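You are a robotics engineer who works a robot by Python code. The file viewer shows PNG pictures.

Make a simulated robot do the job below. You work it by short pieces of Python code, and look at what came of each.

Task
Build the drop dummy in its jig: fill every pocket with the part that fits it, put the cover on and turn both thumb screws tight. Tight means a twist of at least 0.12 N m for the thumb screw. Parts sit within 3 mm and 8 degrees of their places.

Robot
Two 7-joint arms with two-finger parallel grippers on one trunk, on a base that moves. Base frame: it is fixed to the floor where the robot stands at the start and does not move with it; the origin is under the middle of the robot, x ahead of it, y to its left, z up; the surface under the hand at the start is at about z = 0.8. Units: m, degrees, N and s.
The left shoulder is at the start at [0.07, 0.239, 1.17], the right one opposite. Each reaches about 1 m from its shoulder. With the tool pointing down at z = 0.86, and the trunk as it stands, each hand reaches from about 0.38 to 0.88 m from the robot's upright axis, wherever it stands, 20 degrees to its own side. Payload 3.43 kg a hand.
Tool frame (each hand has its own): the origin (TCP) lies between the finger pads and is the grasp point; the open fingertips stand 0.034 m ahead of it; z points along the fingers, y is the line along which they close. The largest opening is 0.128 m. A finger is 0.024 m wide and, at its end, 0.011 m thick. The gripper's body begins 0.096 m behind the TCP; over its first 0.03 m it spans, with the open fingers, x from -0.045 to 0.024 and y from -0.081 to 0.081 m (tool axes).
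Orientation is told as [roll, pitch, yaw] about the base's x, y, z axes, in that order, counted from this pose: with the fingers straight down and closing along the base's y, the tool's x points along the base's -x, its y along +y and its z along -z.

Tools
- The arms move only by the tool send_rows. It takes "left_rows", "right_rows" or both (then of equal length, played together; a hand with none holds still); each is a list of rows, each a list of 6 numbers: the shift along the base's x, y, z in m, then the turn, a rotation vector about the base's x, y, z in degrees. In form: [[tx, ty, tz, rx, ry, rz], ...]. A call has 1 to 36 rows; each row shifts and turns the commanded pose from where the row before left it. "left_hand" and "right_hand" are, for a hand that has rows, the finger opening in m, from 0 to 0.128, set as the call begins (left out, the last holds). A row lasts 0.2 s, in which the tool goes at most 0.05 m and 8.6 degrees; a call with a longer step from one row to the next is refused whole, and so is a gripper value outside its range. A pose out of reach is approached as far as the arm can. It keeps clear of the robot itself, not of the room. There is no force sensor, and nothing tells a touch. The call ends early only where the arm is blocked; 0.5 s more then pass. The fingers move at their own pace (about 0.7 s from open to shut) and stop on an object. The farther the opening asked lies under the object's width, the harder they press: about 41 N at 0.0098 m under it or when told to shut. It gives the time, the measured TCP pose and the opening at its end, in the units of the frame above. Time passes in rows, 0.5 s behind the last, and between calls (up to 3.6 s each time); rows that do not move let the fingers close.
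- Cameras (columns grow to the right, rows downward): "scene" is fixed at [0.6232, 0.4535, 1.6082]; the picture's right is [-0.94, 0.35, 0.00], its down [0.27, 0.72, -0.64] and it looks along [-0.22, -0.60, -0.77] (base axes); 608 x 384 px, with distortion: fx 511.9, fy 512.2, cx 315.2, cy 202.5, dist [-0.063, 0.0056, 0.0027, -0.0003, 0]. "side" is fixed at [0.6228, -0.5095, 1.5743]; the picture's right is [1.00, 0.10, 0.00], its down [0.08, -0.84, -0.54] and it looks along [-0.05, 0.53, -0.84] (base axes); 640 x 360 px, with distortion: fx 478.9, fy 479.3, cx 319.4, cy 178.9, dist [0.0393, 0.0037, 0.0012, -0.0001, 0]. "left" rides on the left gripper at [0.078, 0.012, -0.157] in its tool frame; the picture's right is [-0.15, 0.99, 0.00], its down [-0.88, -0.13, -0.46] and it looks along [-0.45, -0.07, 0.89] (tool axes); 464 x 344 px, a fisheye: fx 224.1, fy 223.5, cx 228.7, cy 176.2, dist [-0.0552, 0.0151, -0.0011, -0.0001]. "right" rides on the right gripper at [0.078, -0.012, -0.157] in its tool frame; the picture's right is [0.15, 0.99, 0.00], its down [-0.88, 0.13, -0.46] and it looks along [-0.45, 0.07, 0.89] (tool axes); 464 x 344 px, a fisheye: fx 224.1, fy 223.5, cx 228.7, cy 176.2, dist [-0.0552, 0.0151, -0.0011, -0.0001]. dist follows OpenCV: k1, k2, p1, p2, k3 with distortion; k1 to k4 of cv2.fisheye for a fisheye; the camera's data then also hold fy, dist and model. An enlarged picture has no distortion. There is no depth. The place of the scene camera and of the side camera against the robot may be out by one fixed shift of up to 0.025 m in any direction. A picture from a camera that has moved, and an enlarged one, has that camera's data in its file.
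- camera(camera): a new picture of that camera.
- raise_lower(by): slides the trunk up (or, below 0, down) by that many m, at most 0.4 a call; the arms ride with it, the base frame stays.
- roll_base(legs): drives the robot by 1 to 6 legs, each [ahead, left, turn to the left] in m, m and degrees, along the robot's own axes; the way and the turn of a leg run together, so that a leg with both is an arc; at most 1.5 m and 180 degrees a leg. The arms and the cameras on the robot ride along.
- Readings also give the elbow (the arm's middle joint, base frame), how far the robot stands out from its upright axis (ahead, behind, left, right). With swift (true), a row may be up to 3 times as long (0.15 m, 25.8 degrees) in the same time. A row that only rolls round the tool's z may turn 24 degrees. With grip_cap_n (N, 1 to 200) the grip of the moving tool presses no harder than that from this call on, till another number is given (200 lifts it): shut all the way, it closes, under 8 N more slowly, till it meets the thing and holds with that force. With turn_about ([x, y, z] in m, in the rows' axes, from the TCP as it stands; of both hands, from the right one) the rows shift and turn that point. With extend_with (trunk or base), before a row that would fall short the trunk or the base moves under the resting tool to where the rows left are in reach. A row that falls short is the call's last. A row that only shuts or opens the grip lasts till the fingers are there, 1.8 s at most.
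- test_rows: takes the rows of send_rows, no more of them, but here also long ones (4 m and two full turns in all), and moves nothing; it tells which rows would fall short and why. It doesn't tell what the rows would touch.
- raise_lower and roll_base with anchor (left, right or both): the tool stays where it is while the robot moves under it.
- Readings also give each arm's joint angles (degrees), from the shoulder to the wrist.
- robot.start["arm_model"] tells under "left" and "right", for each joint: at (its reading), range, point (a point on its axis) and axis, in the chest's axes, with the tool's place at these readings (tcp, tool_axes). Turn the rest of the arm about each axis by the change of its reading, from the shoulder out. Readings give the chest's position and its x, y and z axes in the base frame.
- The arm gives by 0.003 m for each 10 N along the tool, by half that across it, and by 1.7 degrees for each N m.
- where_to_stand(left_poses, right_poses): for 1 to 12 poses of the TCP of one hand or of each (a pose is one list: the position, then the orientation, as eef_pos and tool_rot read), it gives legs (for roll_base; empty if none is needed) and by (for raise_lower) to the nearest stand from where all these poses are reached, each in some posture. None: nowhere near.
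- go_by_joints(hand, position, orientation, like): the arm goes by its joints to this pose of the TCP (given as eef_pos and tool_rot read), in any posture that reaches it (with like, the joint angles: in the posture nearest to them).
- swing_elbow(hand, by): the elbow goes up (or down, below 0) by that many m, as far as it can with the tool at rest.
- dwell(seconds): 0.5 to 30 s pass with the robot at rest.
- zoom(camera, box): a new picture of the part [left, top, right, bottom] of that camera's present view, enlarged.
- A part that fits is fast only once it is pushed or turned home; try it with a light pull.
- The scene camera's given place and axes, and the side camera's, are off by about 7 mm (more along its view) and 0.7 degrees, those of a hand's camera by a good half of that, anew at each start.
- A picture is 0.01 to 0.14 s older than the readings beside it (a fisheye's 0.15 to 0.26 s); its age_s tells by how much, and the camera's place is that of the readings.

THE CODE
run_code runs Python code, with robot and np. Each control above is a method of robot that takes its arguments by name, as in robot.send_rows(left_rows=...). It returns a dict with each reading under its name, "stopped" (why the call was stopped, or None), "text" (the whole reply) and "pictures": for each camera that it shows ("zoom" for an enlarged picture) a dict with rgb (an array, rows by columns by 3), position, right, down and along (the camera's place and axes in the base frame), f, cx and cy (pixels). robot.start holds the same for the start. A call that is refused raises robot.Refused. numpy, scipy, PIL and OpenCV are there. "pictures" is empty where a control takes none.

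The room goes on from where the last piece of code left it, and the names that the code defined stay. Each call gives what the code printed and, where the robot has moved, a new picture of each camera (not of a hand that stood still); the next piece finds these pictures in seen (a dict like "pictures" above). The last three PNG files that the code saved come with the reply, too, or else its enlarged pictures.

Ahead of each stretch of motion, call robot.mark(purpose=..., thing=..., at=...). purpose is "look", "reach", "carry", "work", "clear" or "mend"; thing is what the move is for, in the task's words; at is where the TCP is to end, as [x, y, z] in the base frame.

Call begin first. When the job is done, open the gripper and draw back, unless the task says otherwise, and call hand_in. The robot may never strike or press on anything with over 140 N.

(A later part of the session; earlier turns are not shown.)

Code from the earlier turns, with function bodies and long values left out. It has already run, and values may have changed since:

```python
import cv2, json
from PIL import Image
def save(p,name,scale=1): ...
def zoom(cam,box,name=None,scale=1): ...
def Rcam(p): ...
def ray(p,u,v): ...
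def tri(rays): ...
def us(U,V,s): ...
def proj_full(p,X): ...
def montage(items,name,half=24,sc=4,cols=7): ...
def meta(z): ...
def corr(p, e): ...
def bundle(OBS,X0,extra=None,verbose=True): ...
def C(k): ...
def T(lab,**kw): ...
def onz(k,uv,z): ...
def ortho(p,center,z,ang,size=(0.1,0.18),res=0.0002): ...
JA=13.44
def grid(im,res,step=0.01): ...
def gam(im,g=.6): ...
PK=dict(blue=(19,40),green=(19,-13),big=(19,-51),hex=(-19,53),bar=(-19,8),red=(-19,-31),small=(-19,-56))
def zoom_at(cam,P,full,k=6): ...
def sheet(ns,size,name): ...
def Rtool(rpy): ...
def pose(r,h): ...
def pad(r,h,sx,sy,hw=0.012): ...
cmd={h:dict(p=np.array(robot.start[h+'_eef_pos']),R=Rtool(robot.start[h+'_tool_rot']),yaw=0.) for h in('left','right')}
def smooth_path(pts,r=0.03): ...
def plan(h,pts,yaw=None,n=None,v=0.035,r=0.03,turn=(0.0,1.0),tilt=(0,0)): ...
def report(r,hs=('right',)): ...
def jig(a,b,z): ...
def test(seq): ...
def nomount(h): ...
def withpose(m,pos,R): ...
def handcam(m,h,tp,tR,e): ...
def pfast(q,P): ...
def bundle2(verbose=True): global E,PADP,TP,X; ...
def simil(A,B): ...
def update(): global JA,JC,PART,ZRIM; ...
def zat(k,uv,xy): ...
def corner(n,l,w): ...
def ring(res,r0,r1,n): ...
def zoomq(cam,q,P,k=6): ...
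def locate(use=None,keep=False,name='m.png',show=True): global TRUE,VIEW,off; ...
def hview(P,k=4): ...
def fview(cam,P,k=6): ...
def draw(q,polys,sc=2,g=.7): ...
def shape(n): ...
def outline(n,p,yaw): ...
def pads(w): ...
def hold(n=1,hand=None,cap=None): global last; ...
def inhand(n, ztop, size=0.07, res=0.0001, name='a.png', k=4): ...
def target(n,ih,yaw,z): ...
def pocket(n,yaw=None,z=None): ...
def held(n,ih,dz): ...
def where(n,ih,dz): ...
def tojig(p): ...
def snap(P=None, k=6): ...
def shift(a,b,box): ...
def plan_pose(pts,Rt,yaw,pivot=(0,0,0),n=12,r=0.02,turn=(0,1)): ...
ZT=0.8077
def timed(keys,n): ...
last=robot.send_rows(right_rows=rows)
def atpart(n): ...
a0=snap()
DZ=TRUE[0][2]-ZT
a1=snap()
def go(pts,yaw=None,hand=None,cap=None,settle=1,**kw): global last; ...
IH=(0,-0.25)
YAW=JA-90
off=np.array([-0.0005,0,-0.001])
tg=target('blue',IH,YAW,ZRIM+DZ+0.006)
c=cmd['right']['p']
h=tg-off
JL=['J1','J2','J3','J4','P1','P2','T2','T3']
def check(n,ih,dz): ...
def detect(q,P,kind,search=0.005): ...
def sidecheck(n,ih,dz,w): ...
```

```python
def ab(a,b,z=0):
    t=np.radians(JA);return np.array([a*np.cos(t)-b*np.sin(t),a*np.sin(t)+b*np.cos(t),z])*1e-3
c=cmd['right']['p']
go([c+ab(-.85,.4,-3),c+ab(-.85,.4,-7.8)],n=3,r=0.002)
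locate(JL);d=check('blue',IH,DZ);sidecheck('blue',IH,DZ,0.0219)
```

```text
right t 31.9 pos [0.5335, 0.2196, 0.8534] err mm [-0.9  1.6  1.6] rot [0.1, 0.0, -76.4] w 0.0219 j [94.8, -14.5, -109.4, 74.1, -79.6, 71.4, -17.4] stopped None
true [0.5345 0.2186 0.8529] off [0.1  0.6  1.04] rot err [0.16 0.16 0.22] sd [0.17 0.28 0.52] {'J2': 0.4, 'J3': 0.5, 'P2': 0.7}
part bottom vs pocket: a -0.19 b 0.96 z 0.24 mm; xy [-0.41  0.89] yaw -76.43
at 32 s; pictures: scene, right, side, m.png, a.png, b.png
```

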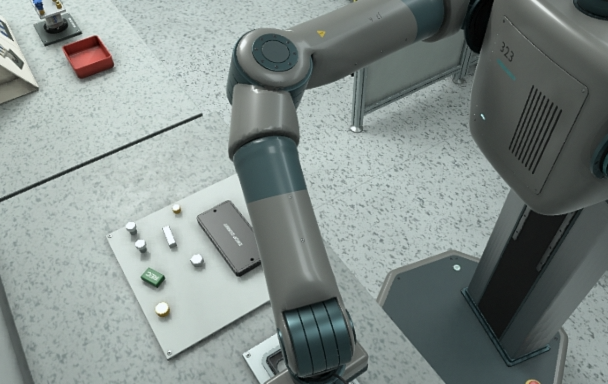

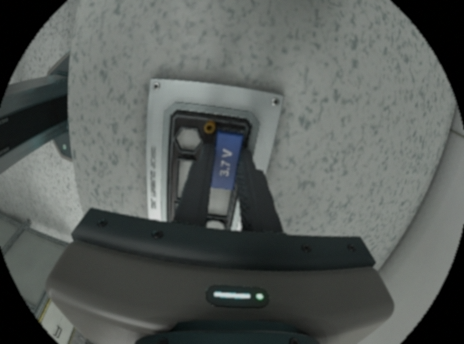

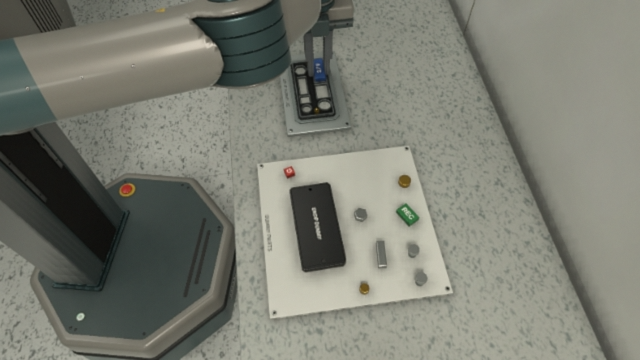

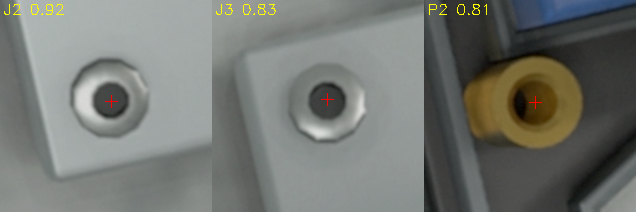

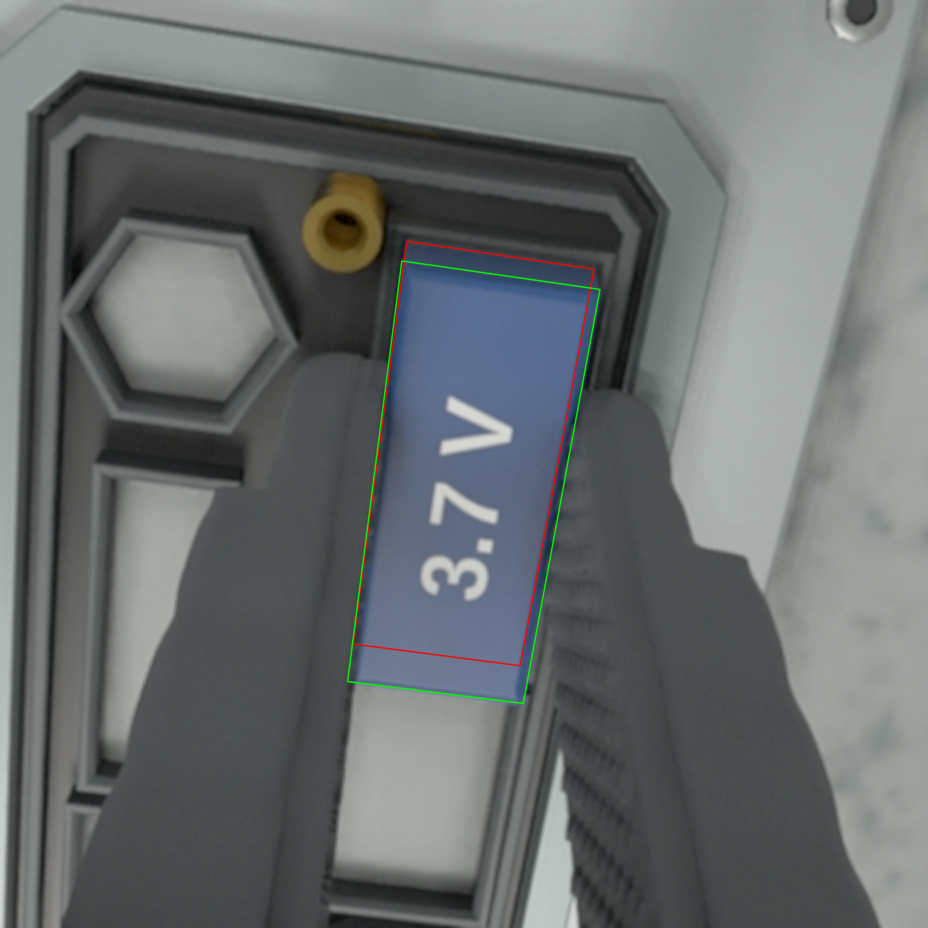

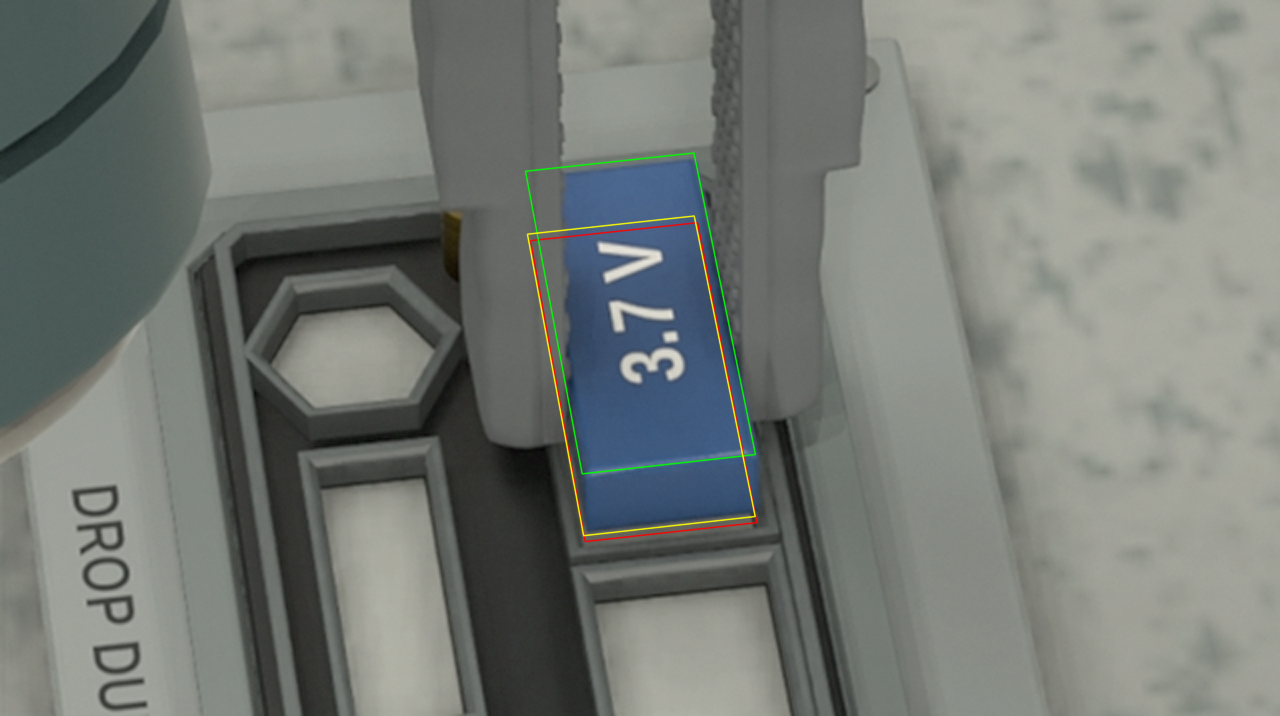

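```python
c=cmd['right']['p']
go([c+ab(0,-0.9,-0.3)],n=1,settle=0)
locate(JL,show=False);d=where('blue',IH,DZ)
if abs(d[1])<0.0008 and abs(d[0])<0.0008:
    hold(1,hand=0.032)
    locate(JL,show=False)
def seated(n):
    P=jig(*PK[n],ZRIM+.004);pl=[(pocket(n,z=ZRIM+0.0063),(0,255,0))]
    Image.fromarray(draw(hview(P),pl,1.5)).save('a.png');Image.fromarray(draw(fview('side',P,8),pl,1.5)).save('b.png')
seated('blue')
```

```text
right t 32.2 pos [0.5335, 0.2195, 0.8533] err mm [-1.1  2.4  1.8] rot [0.1, 0.0, -76.4] w 0.0219 j [94.8, -14.5, -109.4, 74.1, -79.6, 71.4, -17.5] stopped None
true [0.5345 0.2186 0.8524] off [-0.13  1.45  0.83] rot err [0.01 0.36 0.21] sd [0.18 0.27 0.51] {'J2': 0.2, 'J3': 0.2, 'P2': 0.3}
part bottom vs pocket: a -0.37 b 0.88 z -0.27 mm; xy [-0.56  0.78] yaw -76.44
right t 32.8 pos [0.5338, 0.2193, 0.852] err mm [-0.8  2.2  0.5] rot [-0.1, -0.1, -76.9] w 0.0318 j [94.8, -14.5, -109.5, 74.1, -79.5, 71.4, -17.1] stopped None
true [0.534  0.2181 0.8527] off [-0.67  0.99  1.18] rot err [-0.17  0.33 -0.2 ] sd [0.18 0.28 0.52] {'J2': 0.4, 'J3': 0.3, 'P2': 0.5}
at 33 s; pictures: scene, right, side, a.png, b.png
```

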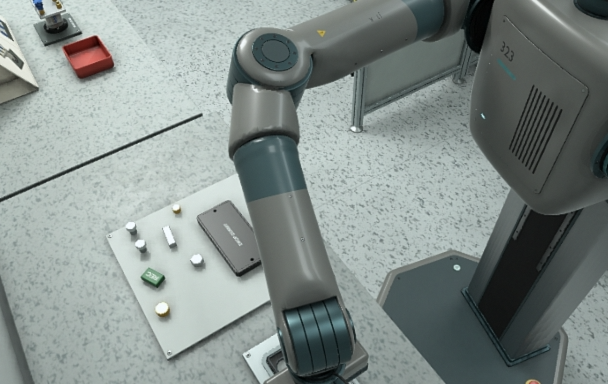

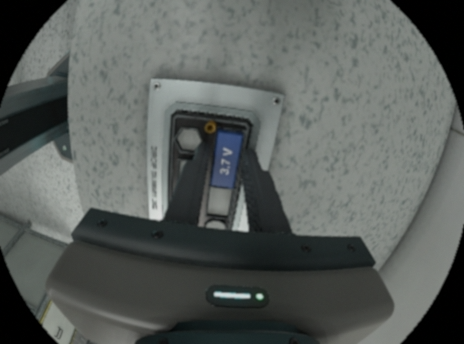

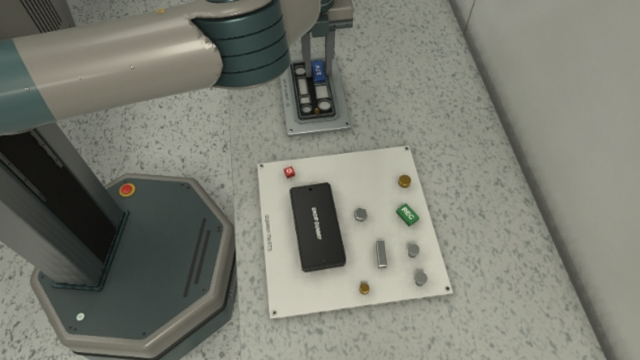

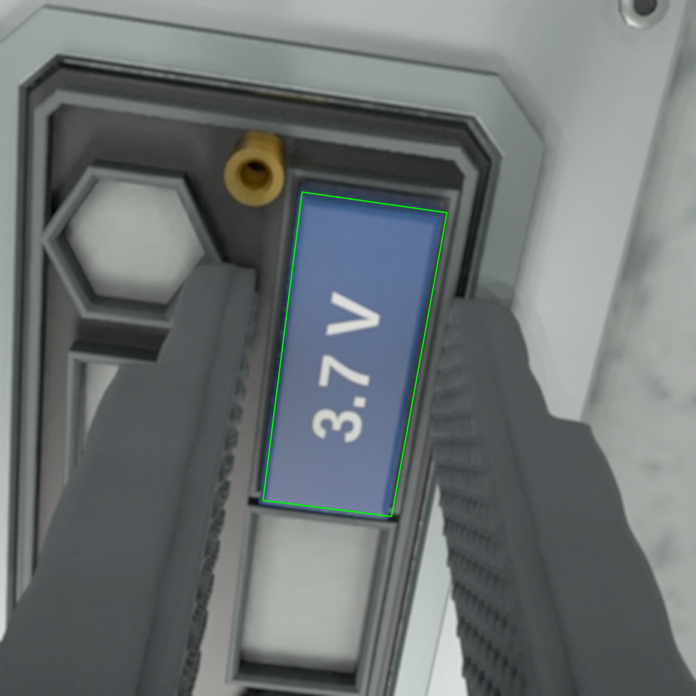

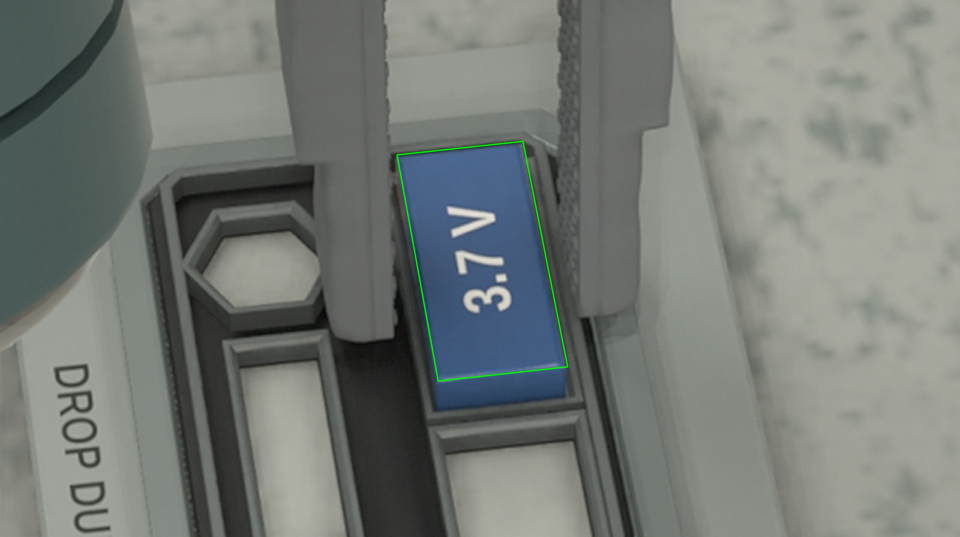

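```python
OFFT=np.array([-0.0004,-0.0001,-0.0006]);OFFJ=np.array([0.0001,0.0004,0.0008])
def pick(n,thing,yaw,along=0.,opening=0.034,tips=0.0027,zc=0.876,width=None):
    global off,DZ,IH
    P=PART[n][0];t=np.radians(yaw);u=np.array([np.cos(t),np.sin(t),0]);v=np.array([-u[1],u[0],0])
    g=np.r_[P[:2],ZT+tips+PADP[2]]-along*1e-3*u
    c=cmd['right']['p'];h=g-OFFT;off=OFFT.copy()
    robot.mark(purpose='clear',thing=held_name,at=[float(c[0]),float(c[1]),zc])
    rows,new=plan('right',[[c[0],c[1],zc],[h[0],h[1],zc],h],yaw,r=0.014,v=0.034,turn=(.08,.88))
    robot.mark(purpose='reach',thing=thing,at=g.tolist())
    go([[c[0],c[1],zc],[h[0],h[1],zc],h],yaw,r=0.014,v=0.034,turn=(.08,.88),hand=opening)
    atpart(n)
def grip(n,cap=25,size=0.04):
    global DZ
    hold(1,hand=0.0,cap=cap);locate(show=False);DZ=TRUE[0][2]-ZT
    d=PART[n][0]-TRUE[0];t=np.radians(cmd['right']['yaw']);print('DZ',round(DZ,4),'along %.2f'%((d[0]*np.cos(t)+d[1]*np.sin(t))*1e3))
    inhand(n,0.8192,size=size,res=0.00007,name='b.png',k=6)
held_name='blue 3.7 V battery part'
pick('hex','hexagonal steel part',PART['hex'][1],along=2.0,opening=0.032)
```

```text
right t 36.4 pos [0.6406, -0.1165, 0.8448] err mm [ 0.3  0.6 -0.4] rot [-0.1, -0.2, -10.7] w 0.0318 j [94.4, 25.0, -111.1, 91.3, -86.5, 70.5, -104.2] stopped None
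true [ 0.6407 -0.1168  0.8464] off [0.37 0.29 1.17] rot err [-0.04 -0.06 -0.07] sd [0.1  0.13 0.17] {'J1': 0.1, 'J4': 0.3, 'T1': 0.8, 'T3': 0.5, 'H1': 0.6, 'H2': 1.0}
part in hand axes: along 1.31 across -0.53; tips over tray 4.47
at 36 s; pictures: scene, right, side, m.png, a.png
```

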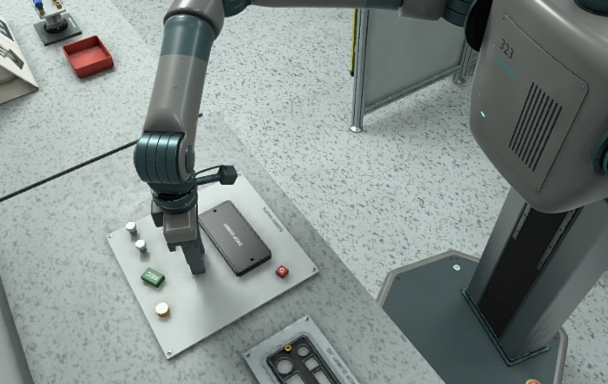

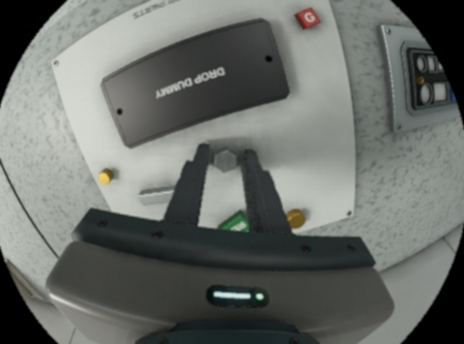

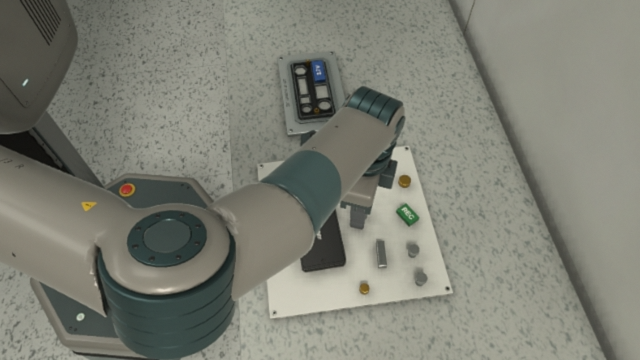

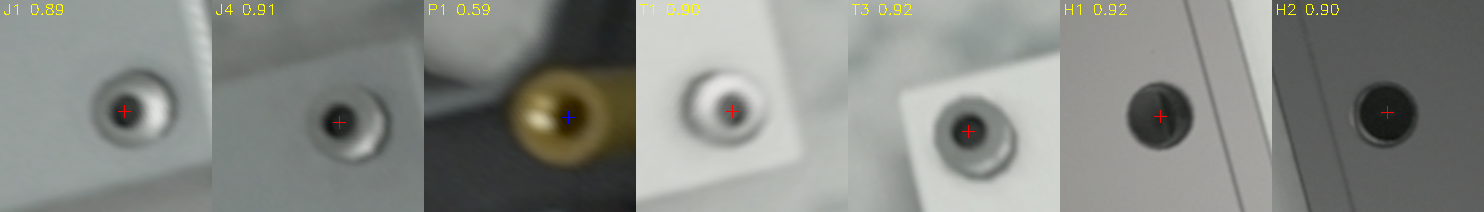

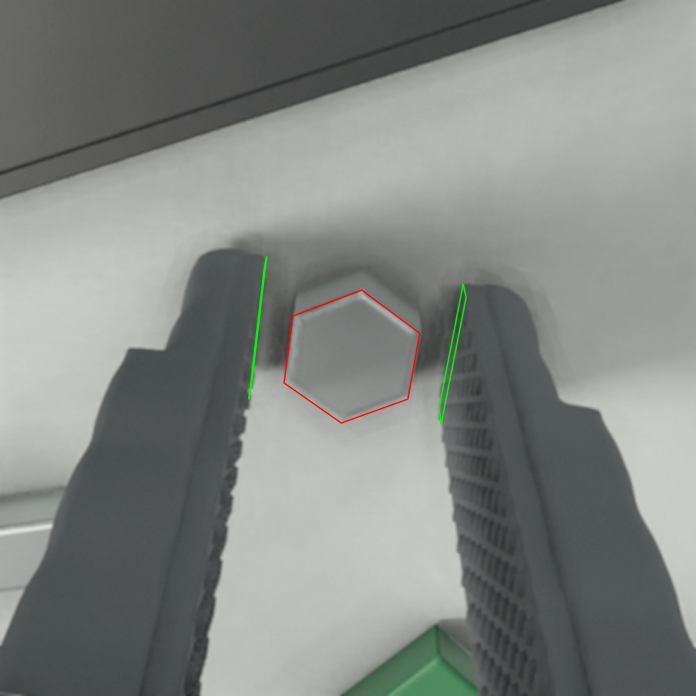

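```python
def sink_and_grip(n,want=0.0024,cap=25,size=0.04):
    locate(show=False);tips=TRUE[0][2]-PADP[2]-ZT;print('tips',round(tips*1e3,2))
    if tips>want+0.0009:
        go([cmd['right']['p']+[0,0,want-tips+0.0003]],n=1,settle=0)
    grip(n,cap,size)
sink_and_grip('hex')
```

```text
true [ 0.6407 -0.1168  0.8464] off [0.36 0.35 1.2 ] rot err [-0.06 -0.06 -0.08] sd [0.11 0.13 0.17] {'J1': 0.1, 'J4': 0.4, 'T1': 1.0, 'T3': 0.6, 'H1': 0.6, 'H2': 1.2}
tips 4.5
right t 36.9 pos [0.6393, -0.1173, 0.8437] err mm [-1.  -0.2  0.3] rot [-0.1, -0.2, -10.7] w 0.0318 j [94.2, 24.9, -111.1, 91.3, -86.7, 70.4, -104.1] stopped None
right t 37.6 pos [0.6397, -0.1154, 0.8412] err mm [-0.6  1.7 -2.2] rot [-0.2, -0.1, -10.7] w 0.0202 j [94.2, 24.8, -111.1, 91.1, -86.6, 70.5, -104.3] stopped None
true [ 0.6402 -0.1157  0.8427] off [-0.12  1.37 -0.69] rot err [-0.12 -0.14 -0.13] sd [0.1  0.12 0.16] {'J1': 0.2, 'J4': 0.3, 'T1': 0.8, 'T3': 0.6, 'H1': 0.6, 'H2': 1.2}
DZ 0.035 along 2.00
at 38 s; pictures: scene, right, side, b.png
```

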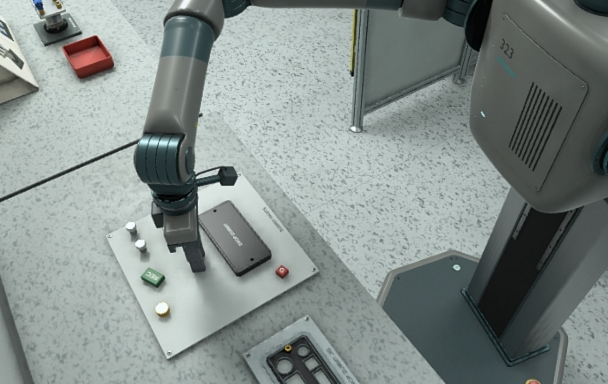

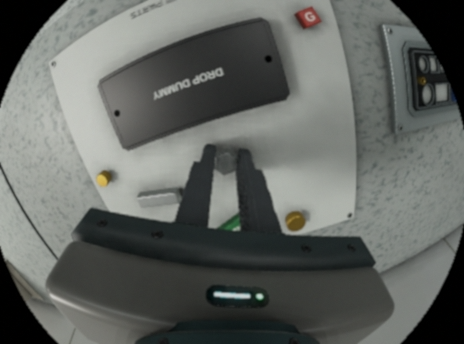

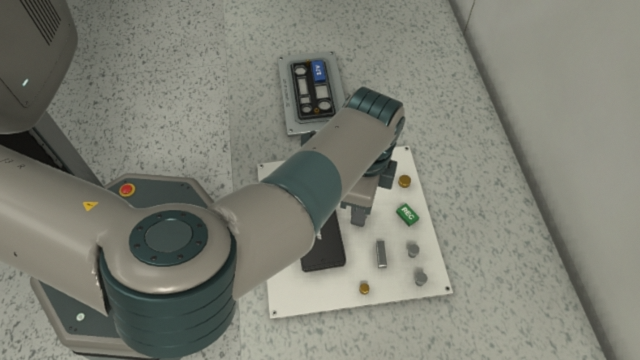

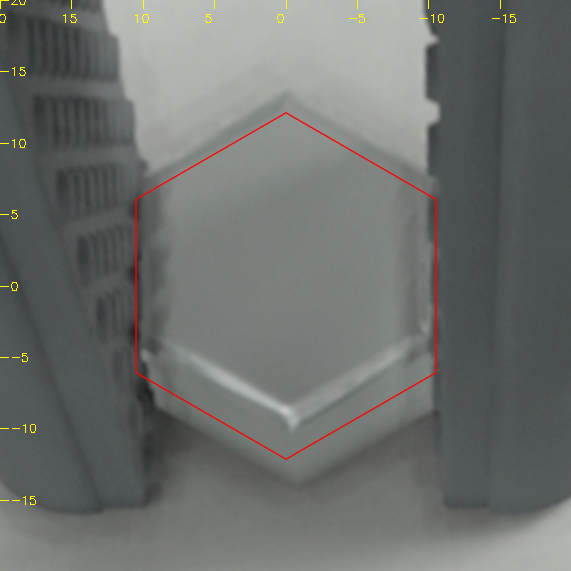

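```python
def carry(n,thing,ih,yaw,hover=0.008,zc=0.876):
    global off,IH,YAW,held_name
    IH=ih;YAW=yaw;held_name=thing;off=OFFJ.copy()
    tg=target(n,IH,YAW,ZRIM+DZ+hover);c=cmd['right']['p'];h=tg-off
    robot.mark(purpose='carry',thing=thing,at=target(n,IH,YAW,ZRIM+PADP[2]+.0005).tolist())
    go([[c[0],c[1],zc],[h[0],h[1],zc],h],YAW,r=0.014,v=0.03,turn=(.06,.9))
    locate(JL);d=check(n,IH,DZ);sidecheck(n,IH,DZ,0);return d
d=carry('hex','hexagonal steel part',(1.7,-0.25),JA)
```

```text
right t 42.0 pos [0.4907, 0.2216, 0.8606] err mm [-2.1  0.5  0.4] rot [0.2, -0.2, 13.5] w 0.02 j [94.1, -13.5, -105.9, 82.1, -83.8, 73.5, -99.2] stopped None
true [0.4915 0.2213 0.8598] off [-1.3   0.16 -0.34] rot err [ 0.01 -0.17  0.1 ] sd [0.15 0.23 0.35] {'J1': 0.8, 'J2': 0.2, 'J4': 0.6, 'P1': 1.3, 'T2': 0.5}
part bottom vs pocket: a -1.31 b 0.08 z 6.87 mm; xy [-1.3  -0.23] yaw 13.45
at 42 s; pictures: scene, right, side, m.png, a.png, b.png
```

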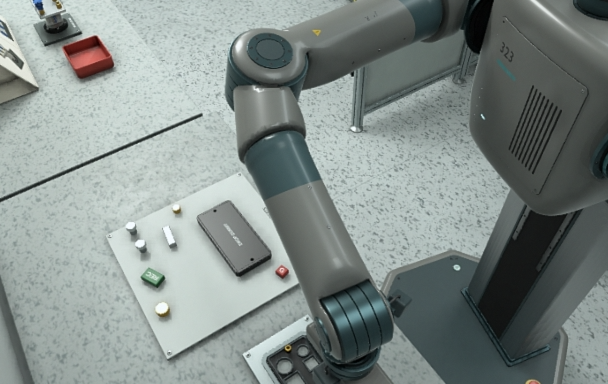

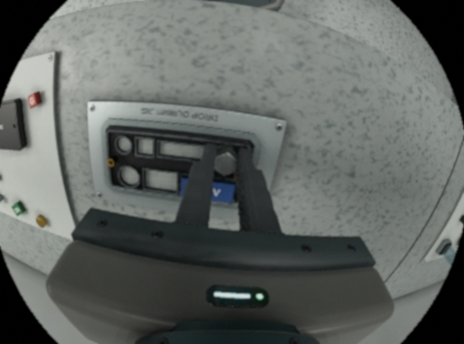

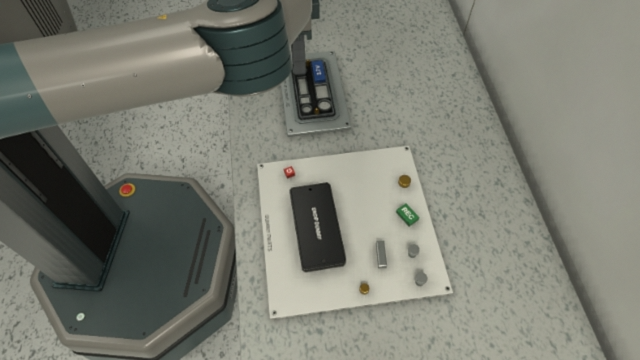

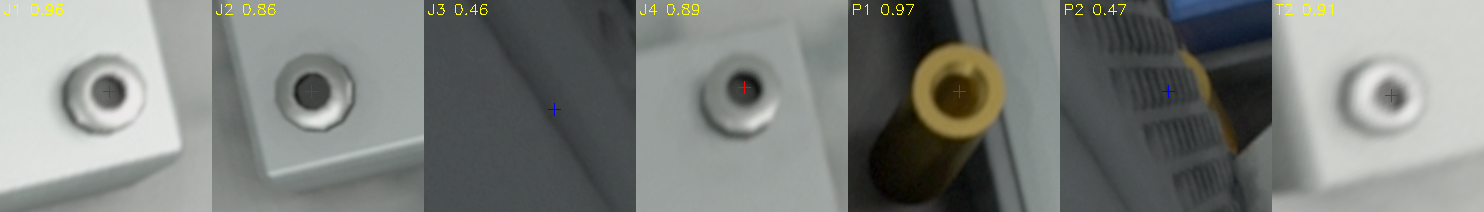

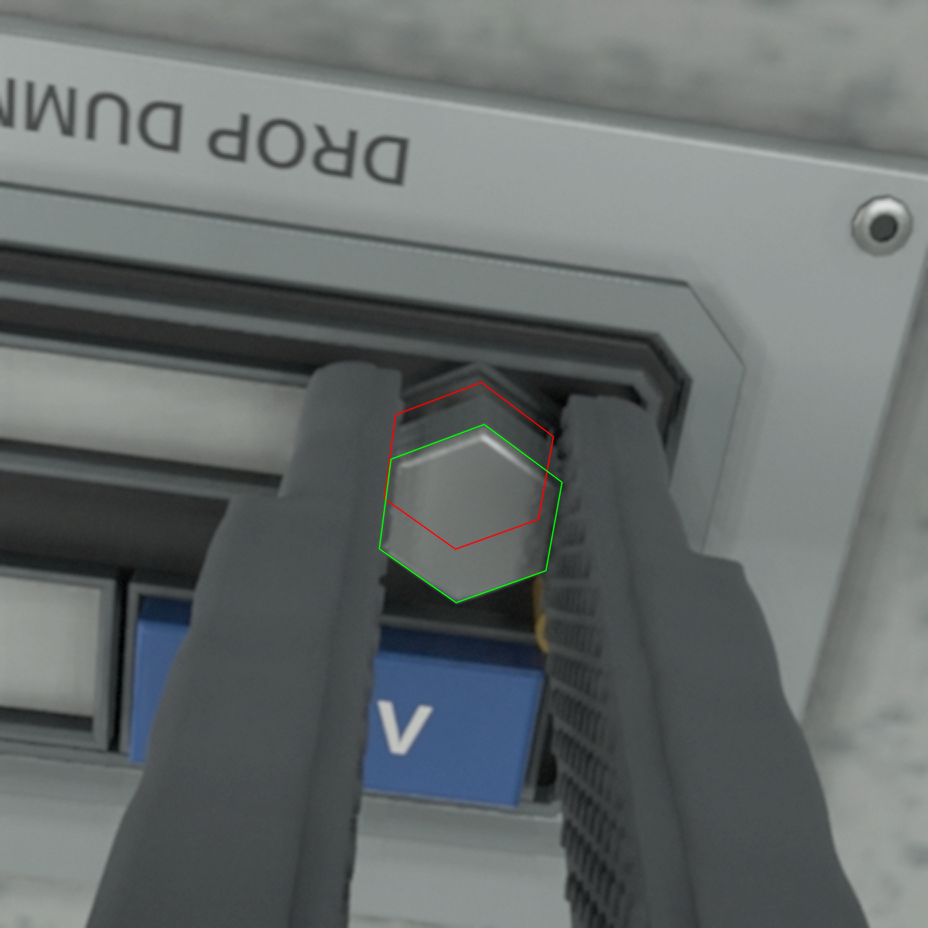

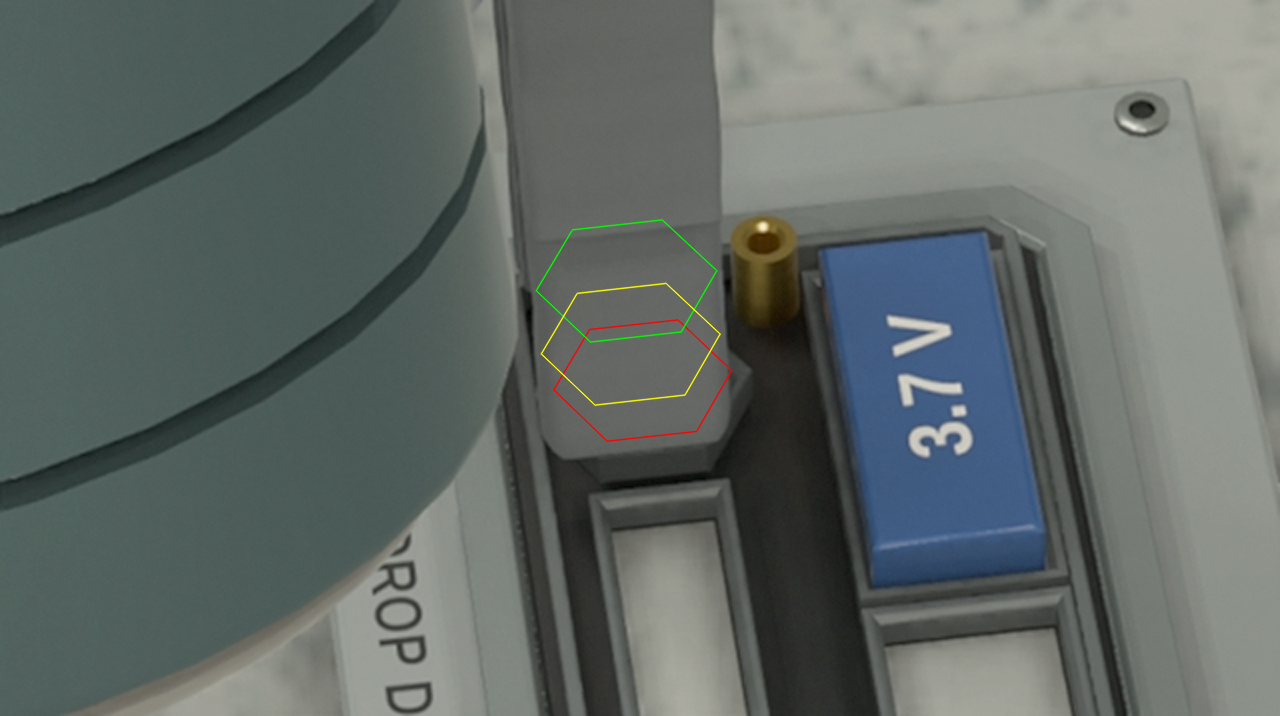

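```python
def lower(n,opening,tol=0.0009,clear=0.0004):
    locate(JL,show=False);d=where(n,IH,DZ);c=cmd['right']['p']
    zb=max(-(DZ-PADP[2])+clear,-0.005);dv=np.r_[-d[:2],zb-d[2]]
    go([c+[dv[0],dv[1],dv[2]*.35],c+dv],n=3,r=0.002)
    locate(JL,show=False);d=where(n,IH,DZ)
    if np.hypot(*d[:2])<tol and d[2]<max(zb+0.0012,-0.0008):
        hold(1,hand=opening);locate(JL,show=False);seated(n);print('released')
    else:
        check(n,IH,DZ);sidecheck(n,IH,DZ,0);print('NOT released')
lower('hex',0.028)
```

```text
true [0.4915 0.2213 0.8598] off [-1.32  0.22 -0.37] rot err [-0.01 -0.18  0.1 ] sd [0.15 0.22 0.34] {'J1': 0.7, 'J2': 0.1, 'J4': 0.6, 'P1': 1.3, 'T2': 0.5}
part bottom vs pocket: a -1.32 b 0.12 z 6.84 mm; xy [-1.31 -0.19] yaw 13.45
right t 42.9 pos [0.4936, 0.2201, 0.8531] err mm [-0.5 -1.2  0.2] rot [0.2, -0.2, 13.5] w 0.02 j [93.5, -13.6, -106.4, 81.6, -84.3, 73.2, -99.5] stopped None
true [0.4942 0.2209 0.8531] off [ 0.04 -0.38  0.17] rot err [ 0.02 -0.15  0.11] sd [0.13 0.19 0.3 ] {'J1': 0.7, 'J2': 0.1, 'J4': 0.3, 'P1': 0.9, 'T2': 0.4}
part bottom vs pocket: a 1.17 b -0.87 z 0.13 mm; xy [ 1.34 -0.57] yaw 13.46
part bottom vs pocket: a 1.17 b -0.87 z 0.13 mm; xy [ 1.34 -0.57] yaw 13.46
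NOT released
at 43 s; pictures: scene, right, side, a.png, b.png
```

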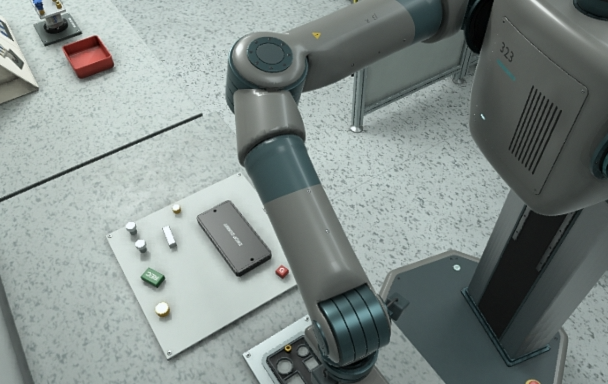

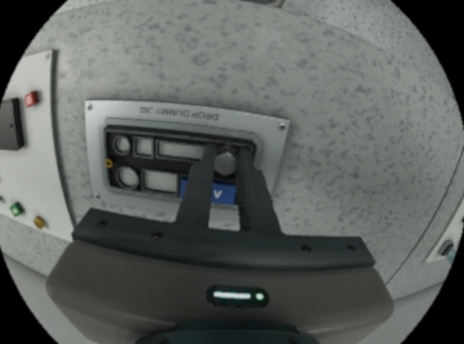

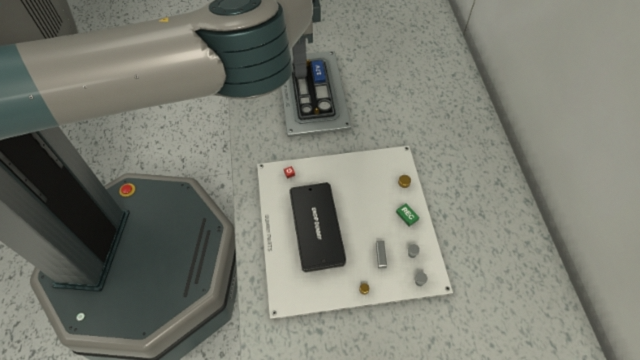

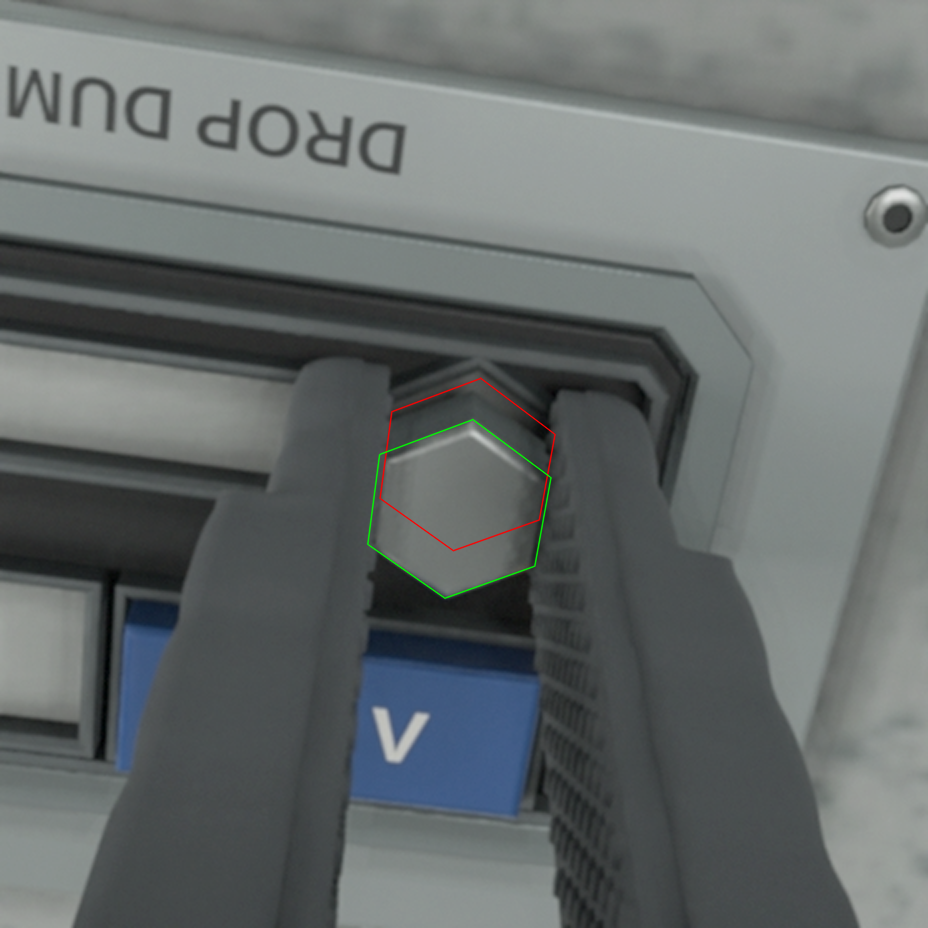

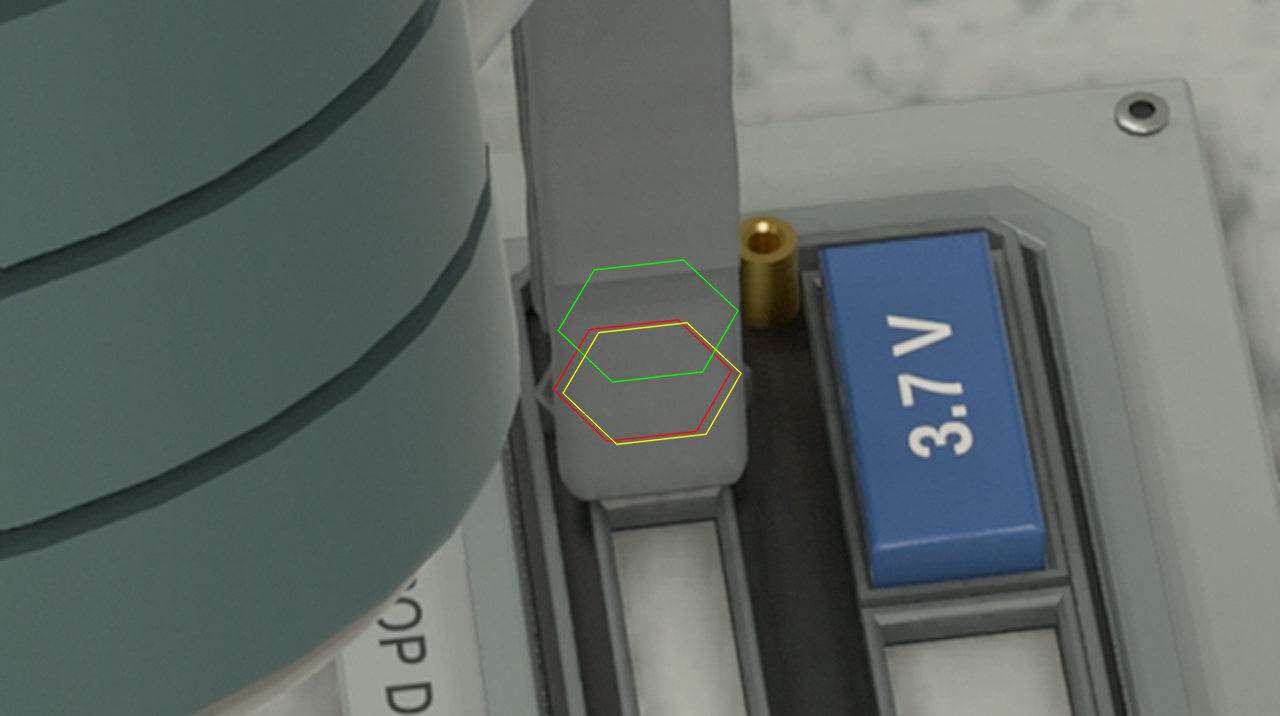

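```python
def nudge(n,opening,dv,tol=0.001):
    go([cmd['right']['p']+dv],n=1,settle=0)
    locate(JL,show=False);d=where(n,IH,DZ)
    if np.hypot(*d[:2])<tol:
        hold(1,hand=opening);locate(JL,show=False);seated(n);print('released')
    else:
        check(n,IH,DZ);sidecheck(n,IH,DZ,0);print('NOT released')
nudge('hex',0.028,np.array([-0.0012,0.0004,-0.0006]))
```

```text
right t 43.3 pos [0.4937, 0.2202, 0.853] err mm [ 0.8 -1.5  0.7] rot [0.2, -0.2, 13.5] w 0.02 j [93.5, -13.7, -106.4, 81.5, -84.3, 73.2, -99.5] stopped None
true [0.4946 0.2209 0.8524] off [ 1.69 -0.83  0.1 ] rot err [ 0.01 -0.16  0.09] sd [0.13 0.19 0.3 ] {'J1': 0.6, 'J2': 0.1, 'J4': 0.4, 'P1': 0.9, 'T2': 0.4}
part bottom vs pocket: a 1.61 b -1.03 z -0.54 mm; xy [ 1.8  -0.63] yaw 13.44
part bottom vs pocket: a 1.61 b -1.03 z -0.54 mm; xy [ 1.8  -0.63] yaw 13.44
NOT released
at 43 s; pictures: scene, side, a.png, b.png
```

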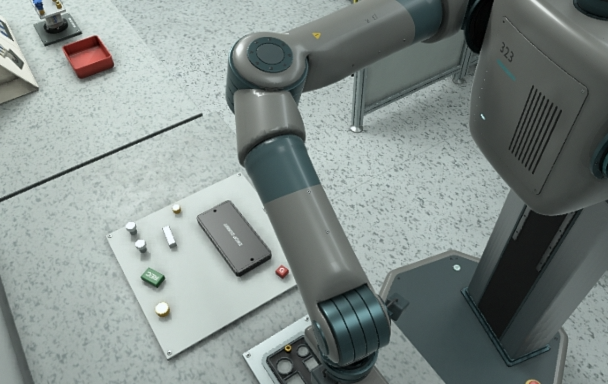

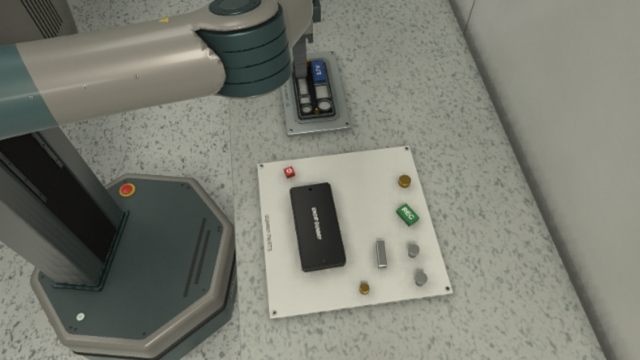

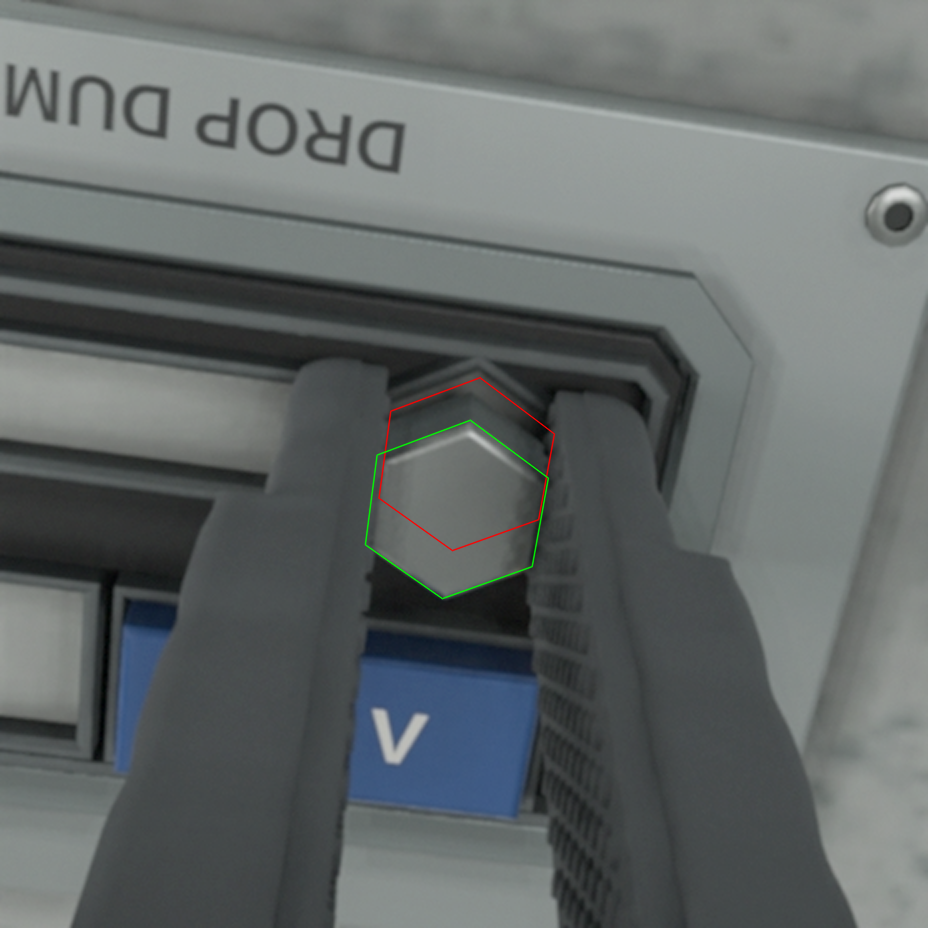

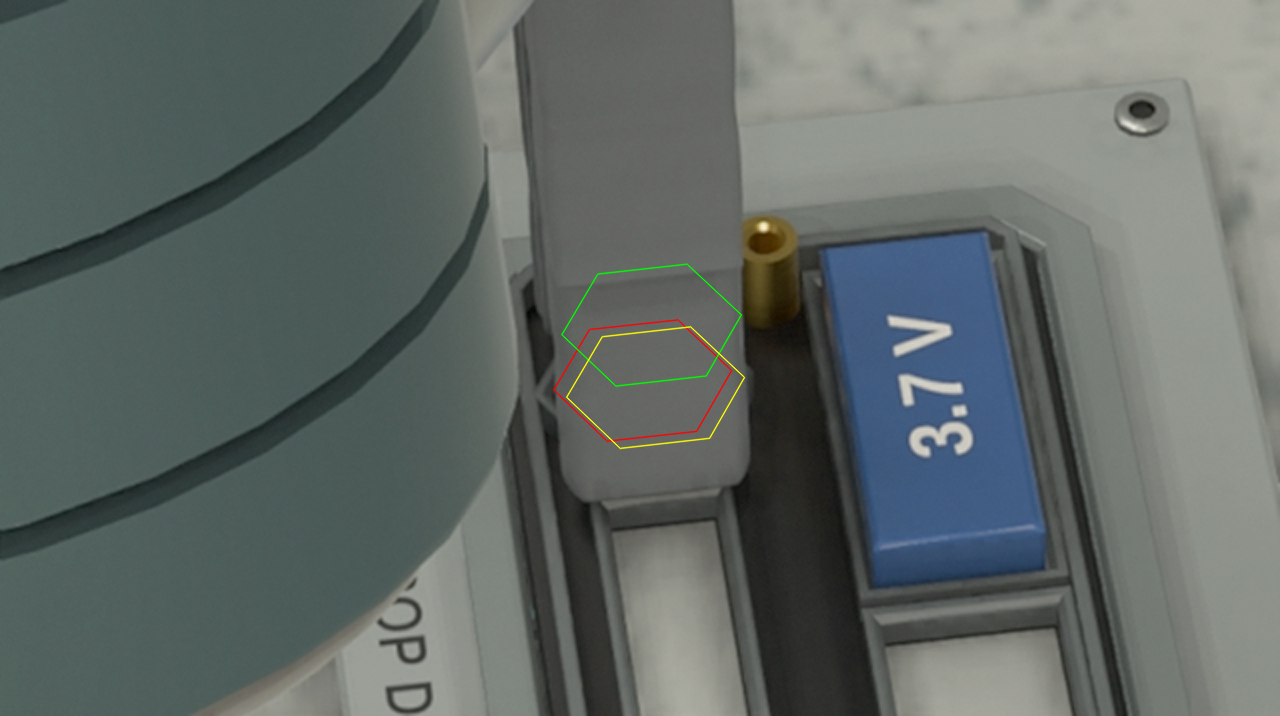

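```python
last=robot.dwell(seconds=0.6);report(last)
locate(JL,show=False);d=where('hex',IH,DZ)
if np.hypot(*d[:2])<0.001:
    hold(1,hand=0.028);locate(JL,show=False);seated('hex');print('released')
```

```text
right t 43.9 pos [0.4942, 0.2213, 0.853] err mm [ 1.3 -0.4  0.7] rot [0.0, -0.2, 13.3] w 0.02 j [93.5, -13.9, -106.4, 81.5, -84.3, 73.3, -99.4] stopped None
true [0.4937 0.2213 0.8529] off [ 0.78 -0.4   0.55] rot err [-0.03 -0.23  0.16] sd [0.13 0.18 0.3 ] {'J1': 0.4, 'J2': 0.3, 'J4': 0.3, 'P1': 1.6, 'T2': 0.4}
part bottom vs pocket: a 0.85 b -0.43 z -0.09 mm; xy [ 0.93 -0.22] yaw 13.51
right t 44.6 pos [0.4938, 0.2209, 0.8529] err mm [ 0.9 -0.8  0.6] rot [-0.1, -0.2, 13.4] w 0.0278 j [93.5, -13.8, -106.5, 81.6, -84.3, 73.3, -99.3] stopped None
true [0.4931 0.2212 0.8525] off [ 0.21 -0.47  0.22] rot err [-0.16 -0.27  0.14] sd [0.13 0.19 0.31] {'J1': 0.6, 'J2': 0.2, 'J4': 0.5, 'P1': 1.1, 'T2': 0.4}
released
at 45 s; pictures: scene, right, side, a.png, b.png
```

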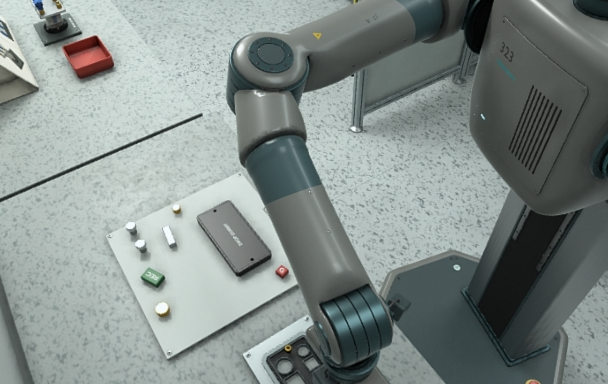

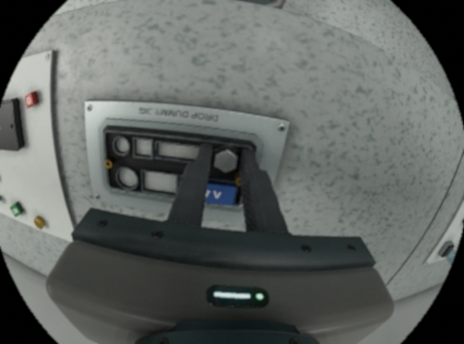

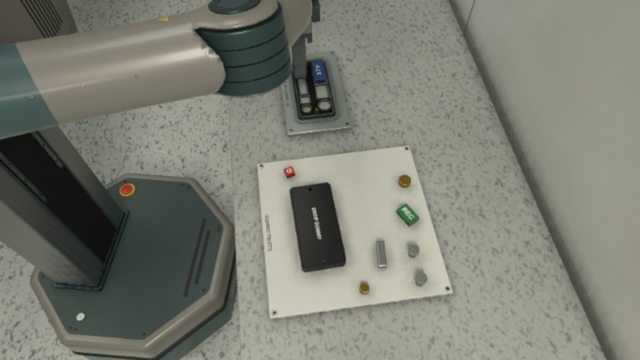

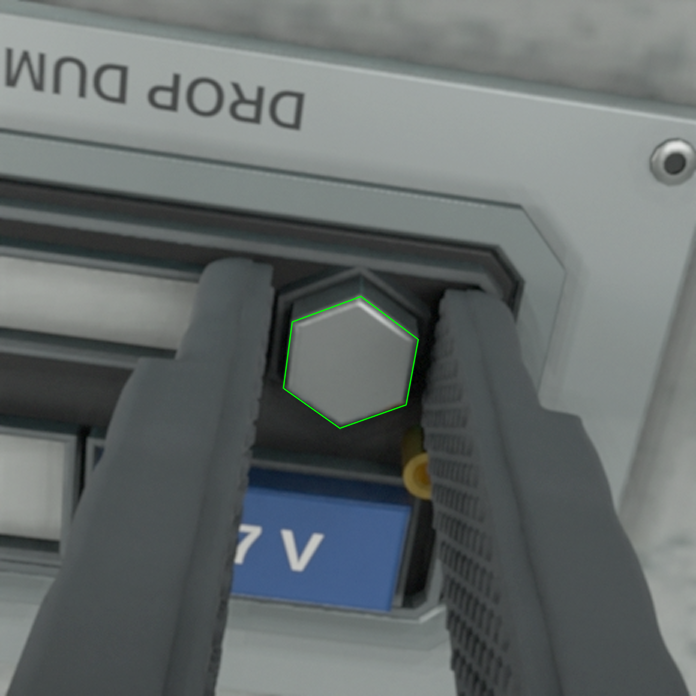

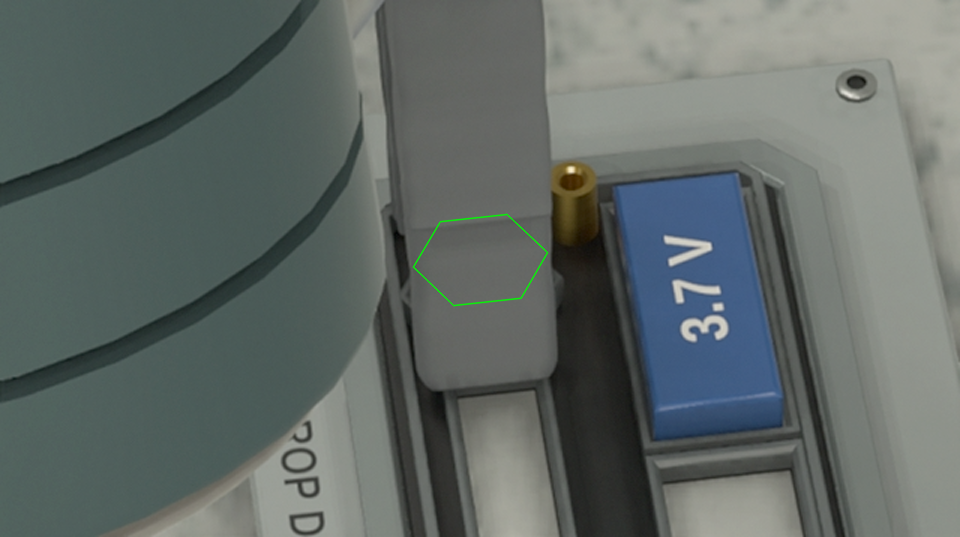

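```python
def pick(n,thing,yaw,along=0.,opening=None,tips=0.0027,zc=0.876,size=0.04,cap=25):
    global off
    P=PART[n][0];t=np.radians(yaw);u=np.array([np.cos(t),np.sin(t),0])
    g=np.r_[P[:2],ZT+tips+PADP[2]]-along*1e-3*u
    c=cmd['right']['p'];h=g-OFFT;off=OFFT.copy()
    robot.mark(purpose='reach',thing=thing,at=g.tolist())
    go([[c[0],c[1],zc],[h[0],h[1],zc],h],yaw,r=0.014,v=0.036,turn=(.08,.88),hand=opening,settle=1)
    atpart(n);d=P-TRUE[0]
    if np.hypot(*(TRUE[0]-g)[:2])<0.003 and TRUE[0][2]-g[2]<0.003: grip(n,cap,size)
    else: print('NOT gripped')
pick('small','small brass disc',JA+25-90,size=0.03)
```

```text
right t 49.2 pos [0.6551, -0.2508, 0.8458] err mm [0.4 1.4 0.6] rot [-0.3, -0.1, -51.3] w 0.0278 j [96.6, 37.6, -114.3, 90.7, -84.9, 70.0, -77.5] stopped None
true [ 0.6556 -0.2515  0.8469] off [0.83 0.73 1.66] rot err [-0.32 -0.05  0.29] sd [0.13 0.1  0.17] {'T1': 1.0, 'T3': 0.8, 'T4': 0.2, 'H1': 0.7}
part in hand axes: along -0.11 across -1.48; tips over tray 4.96
right t 50.3 pos [0.6551, -0.251, 0.8462] err mm [0.4 1.2 1. ] rot [-0.1, 0.0, -51.4] w 0.0149 j [96.6, 37.7, -114.1, 90.7, -84.9, 69.9, -77.7] stopped None
true [ 0.6555 -0.2513  0.846 ] off [0.72 0.96 0.75] rot err [-0.05 -0.11  0.31] sd [0.13 0.1  0.17] {'T1': 1.1, 'T3': 0.8, 'T4': 0.1, 'H1': 0.7}
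DZ 0.0383 along 0.14
at 50 s; pictures: scene, right, side, m.png, a.png, b.png
```

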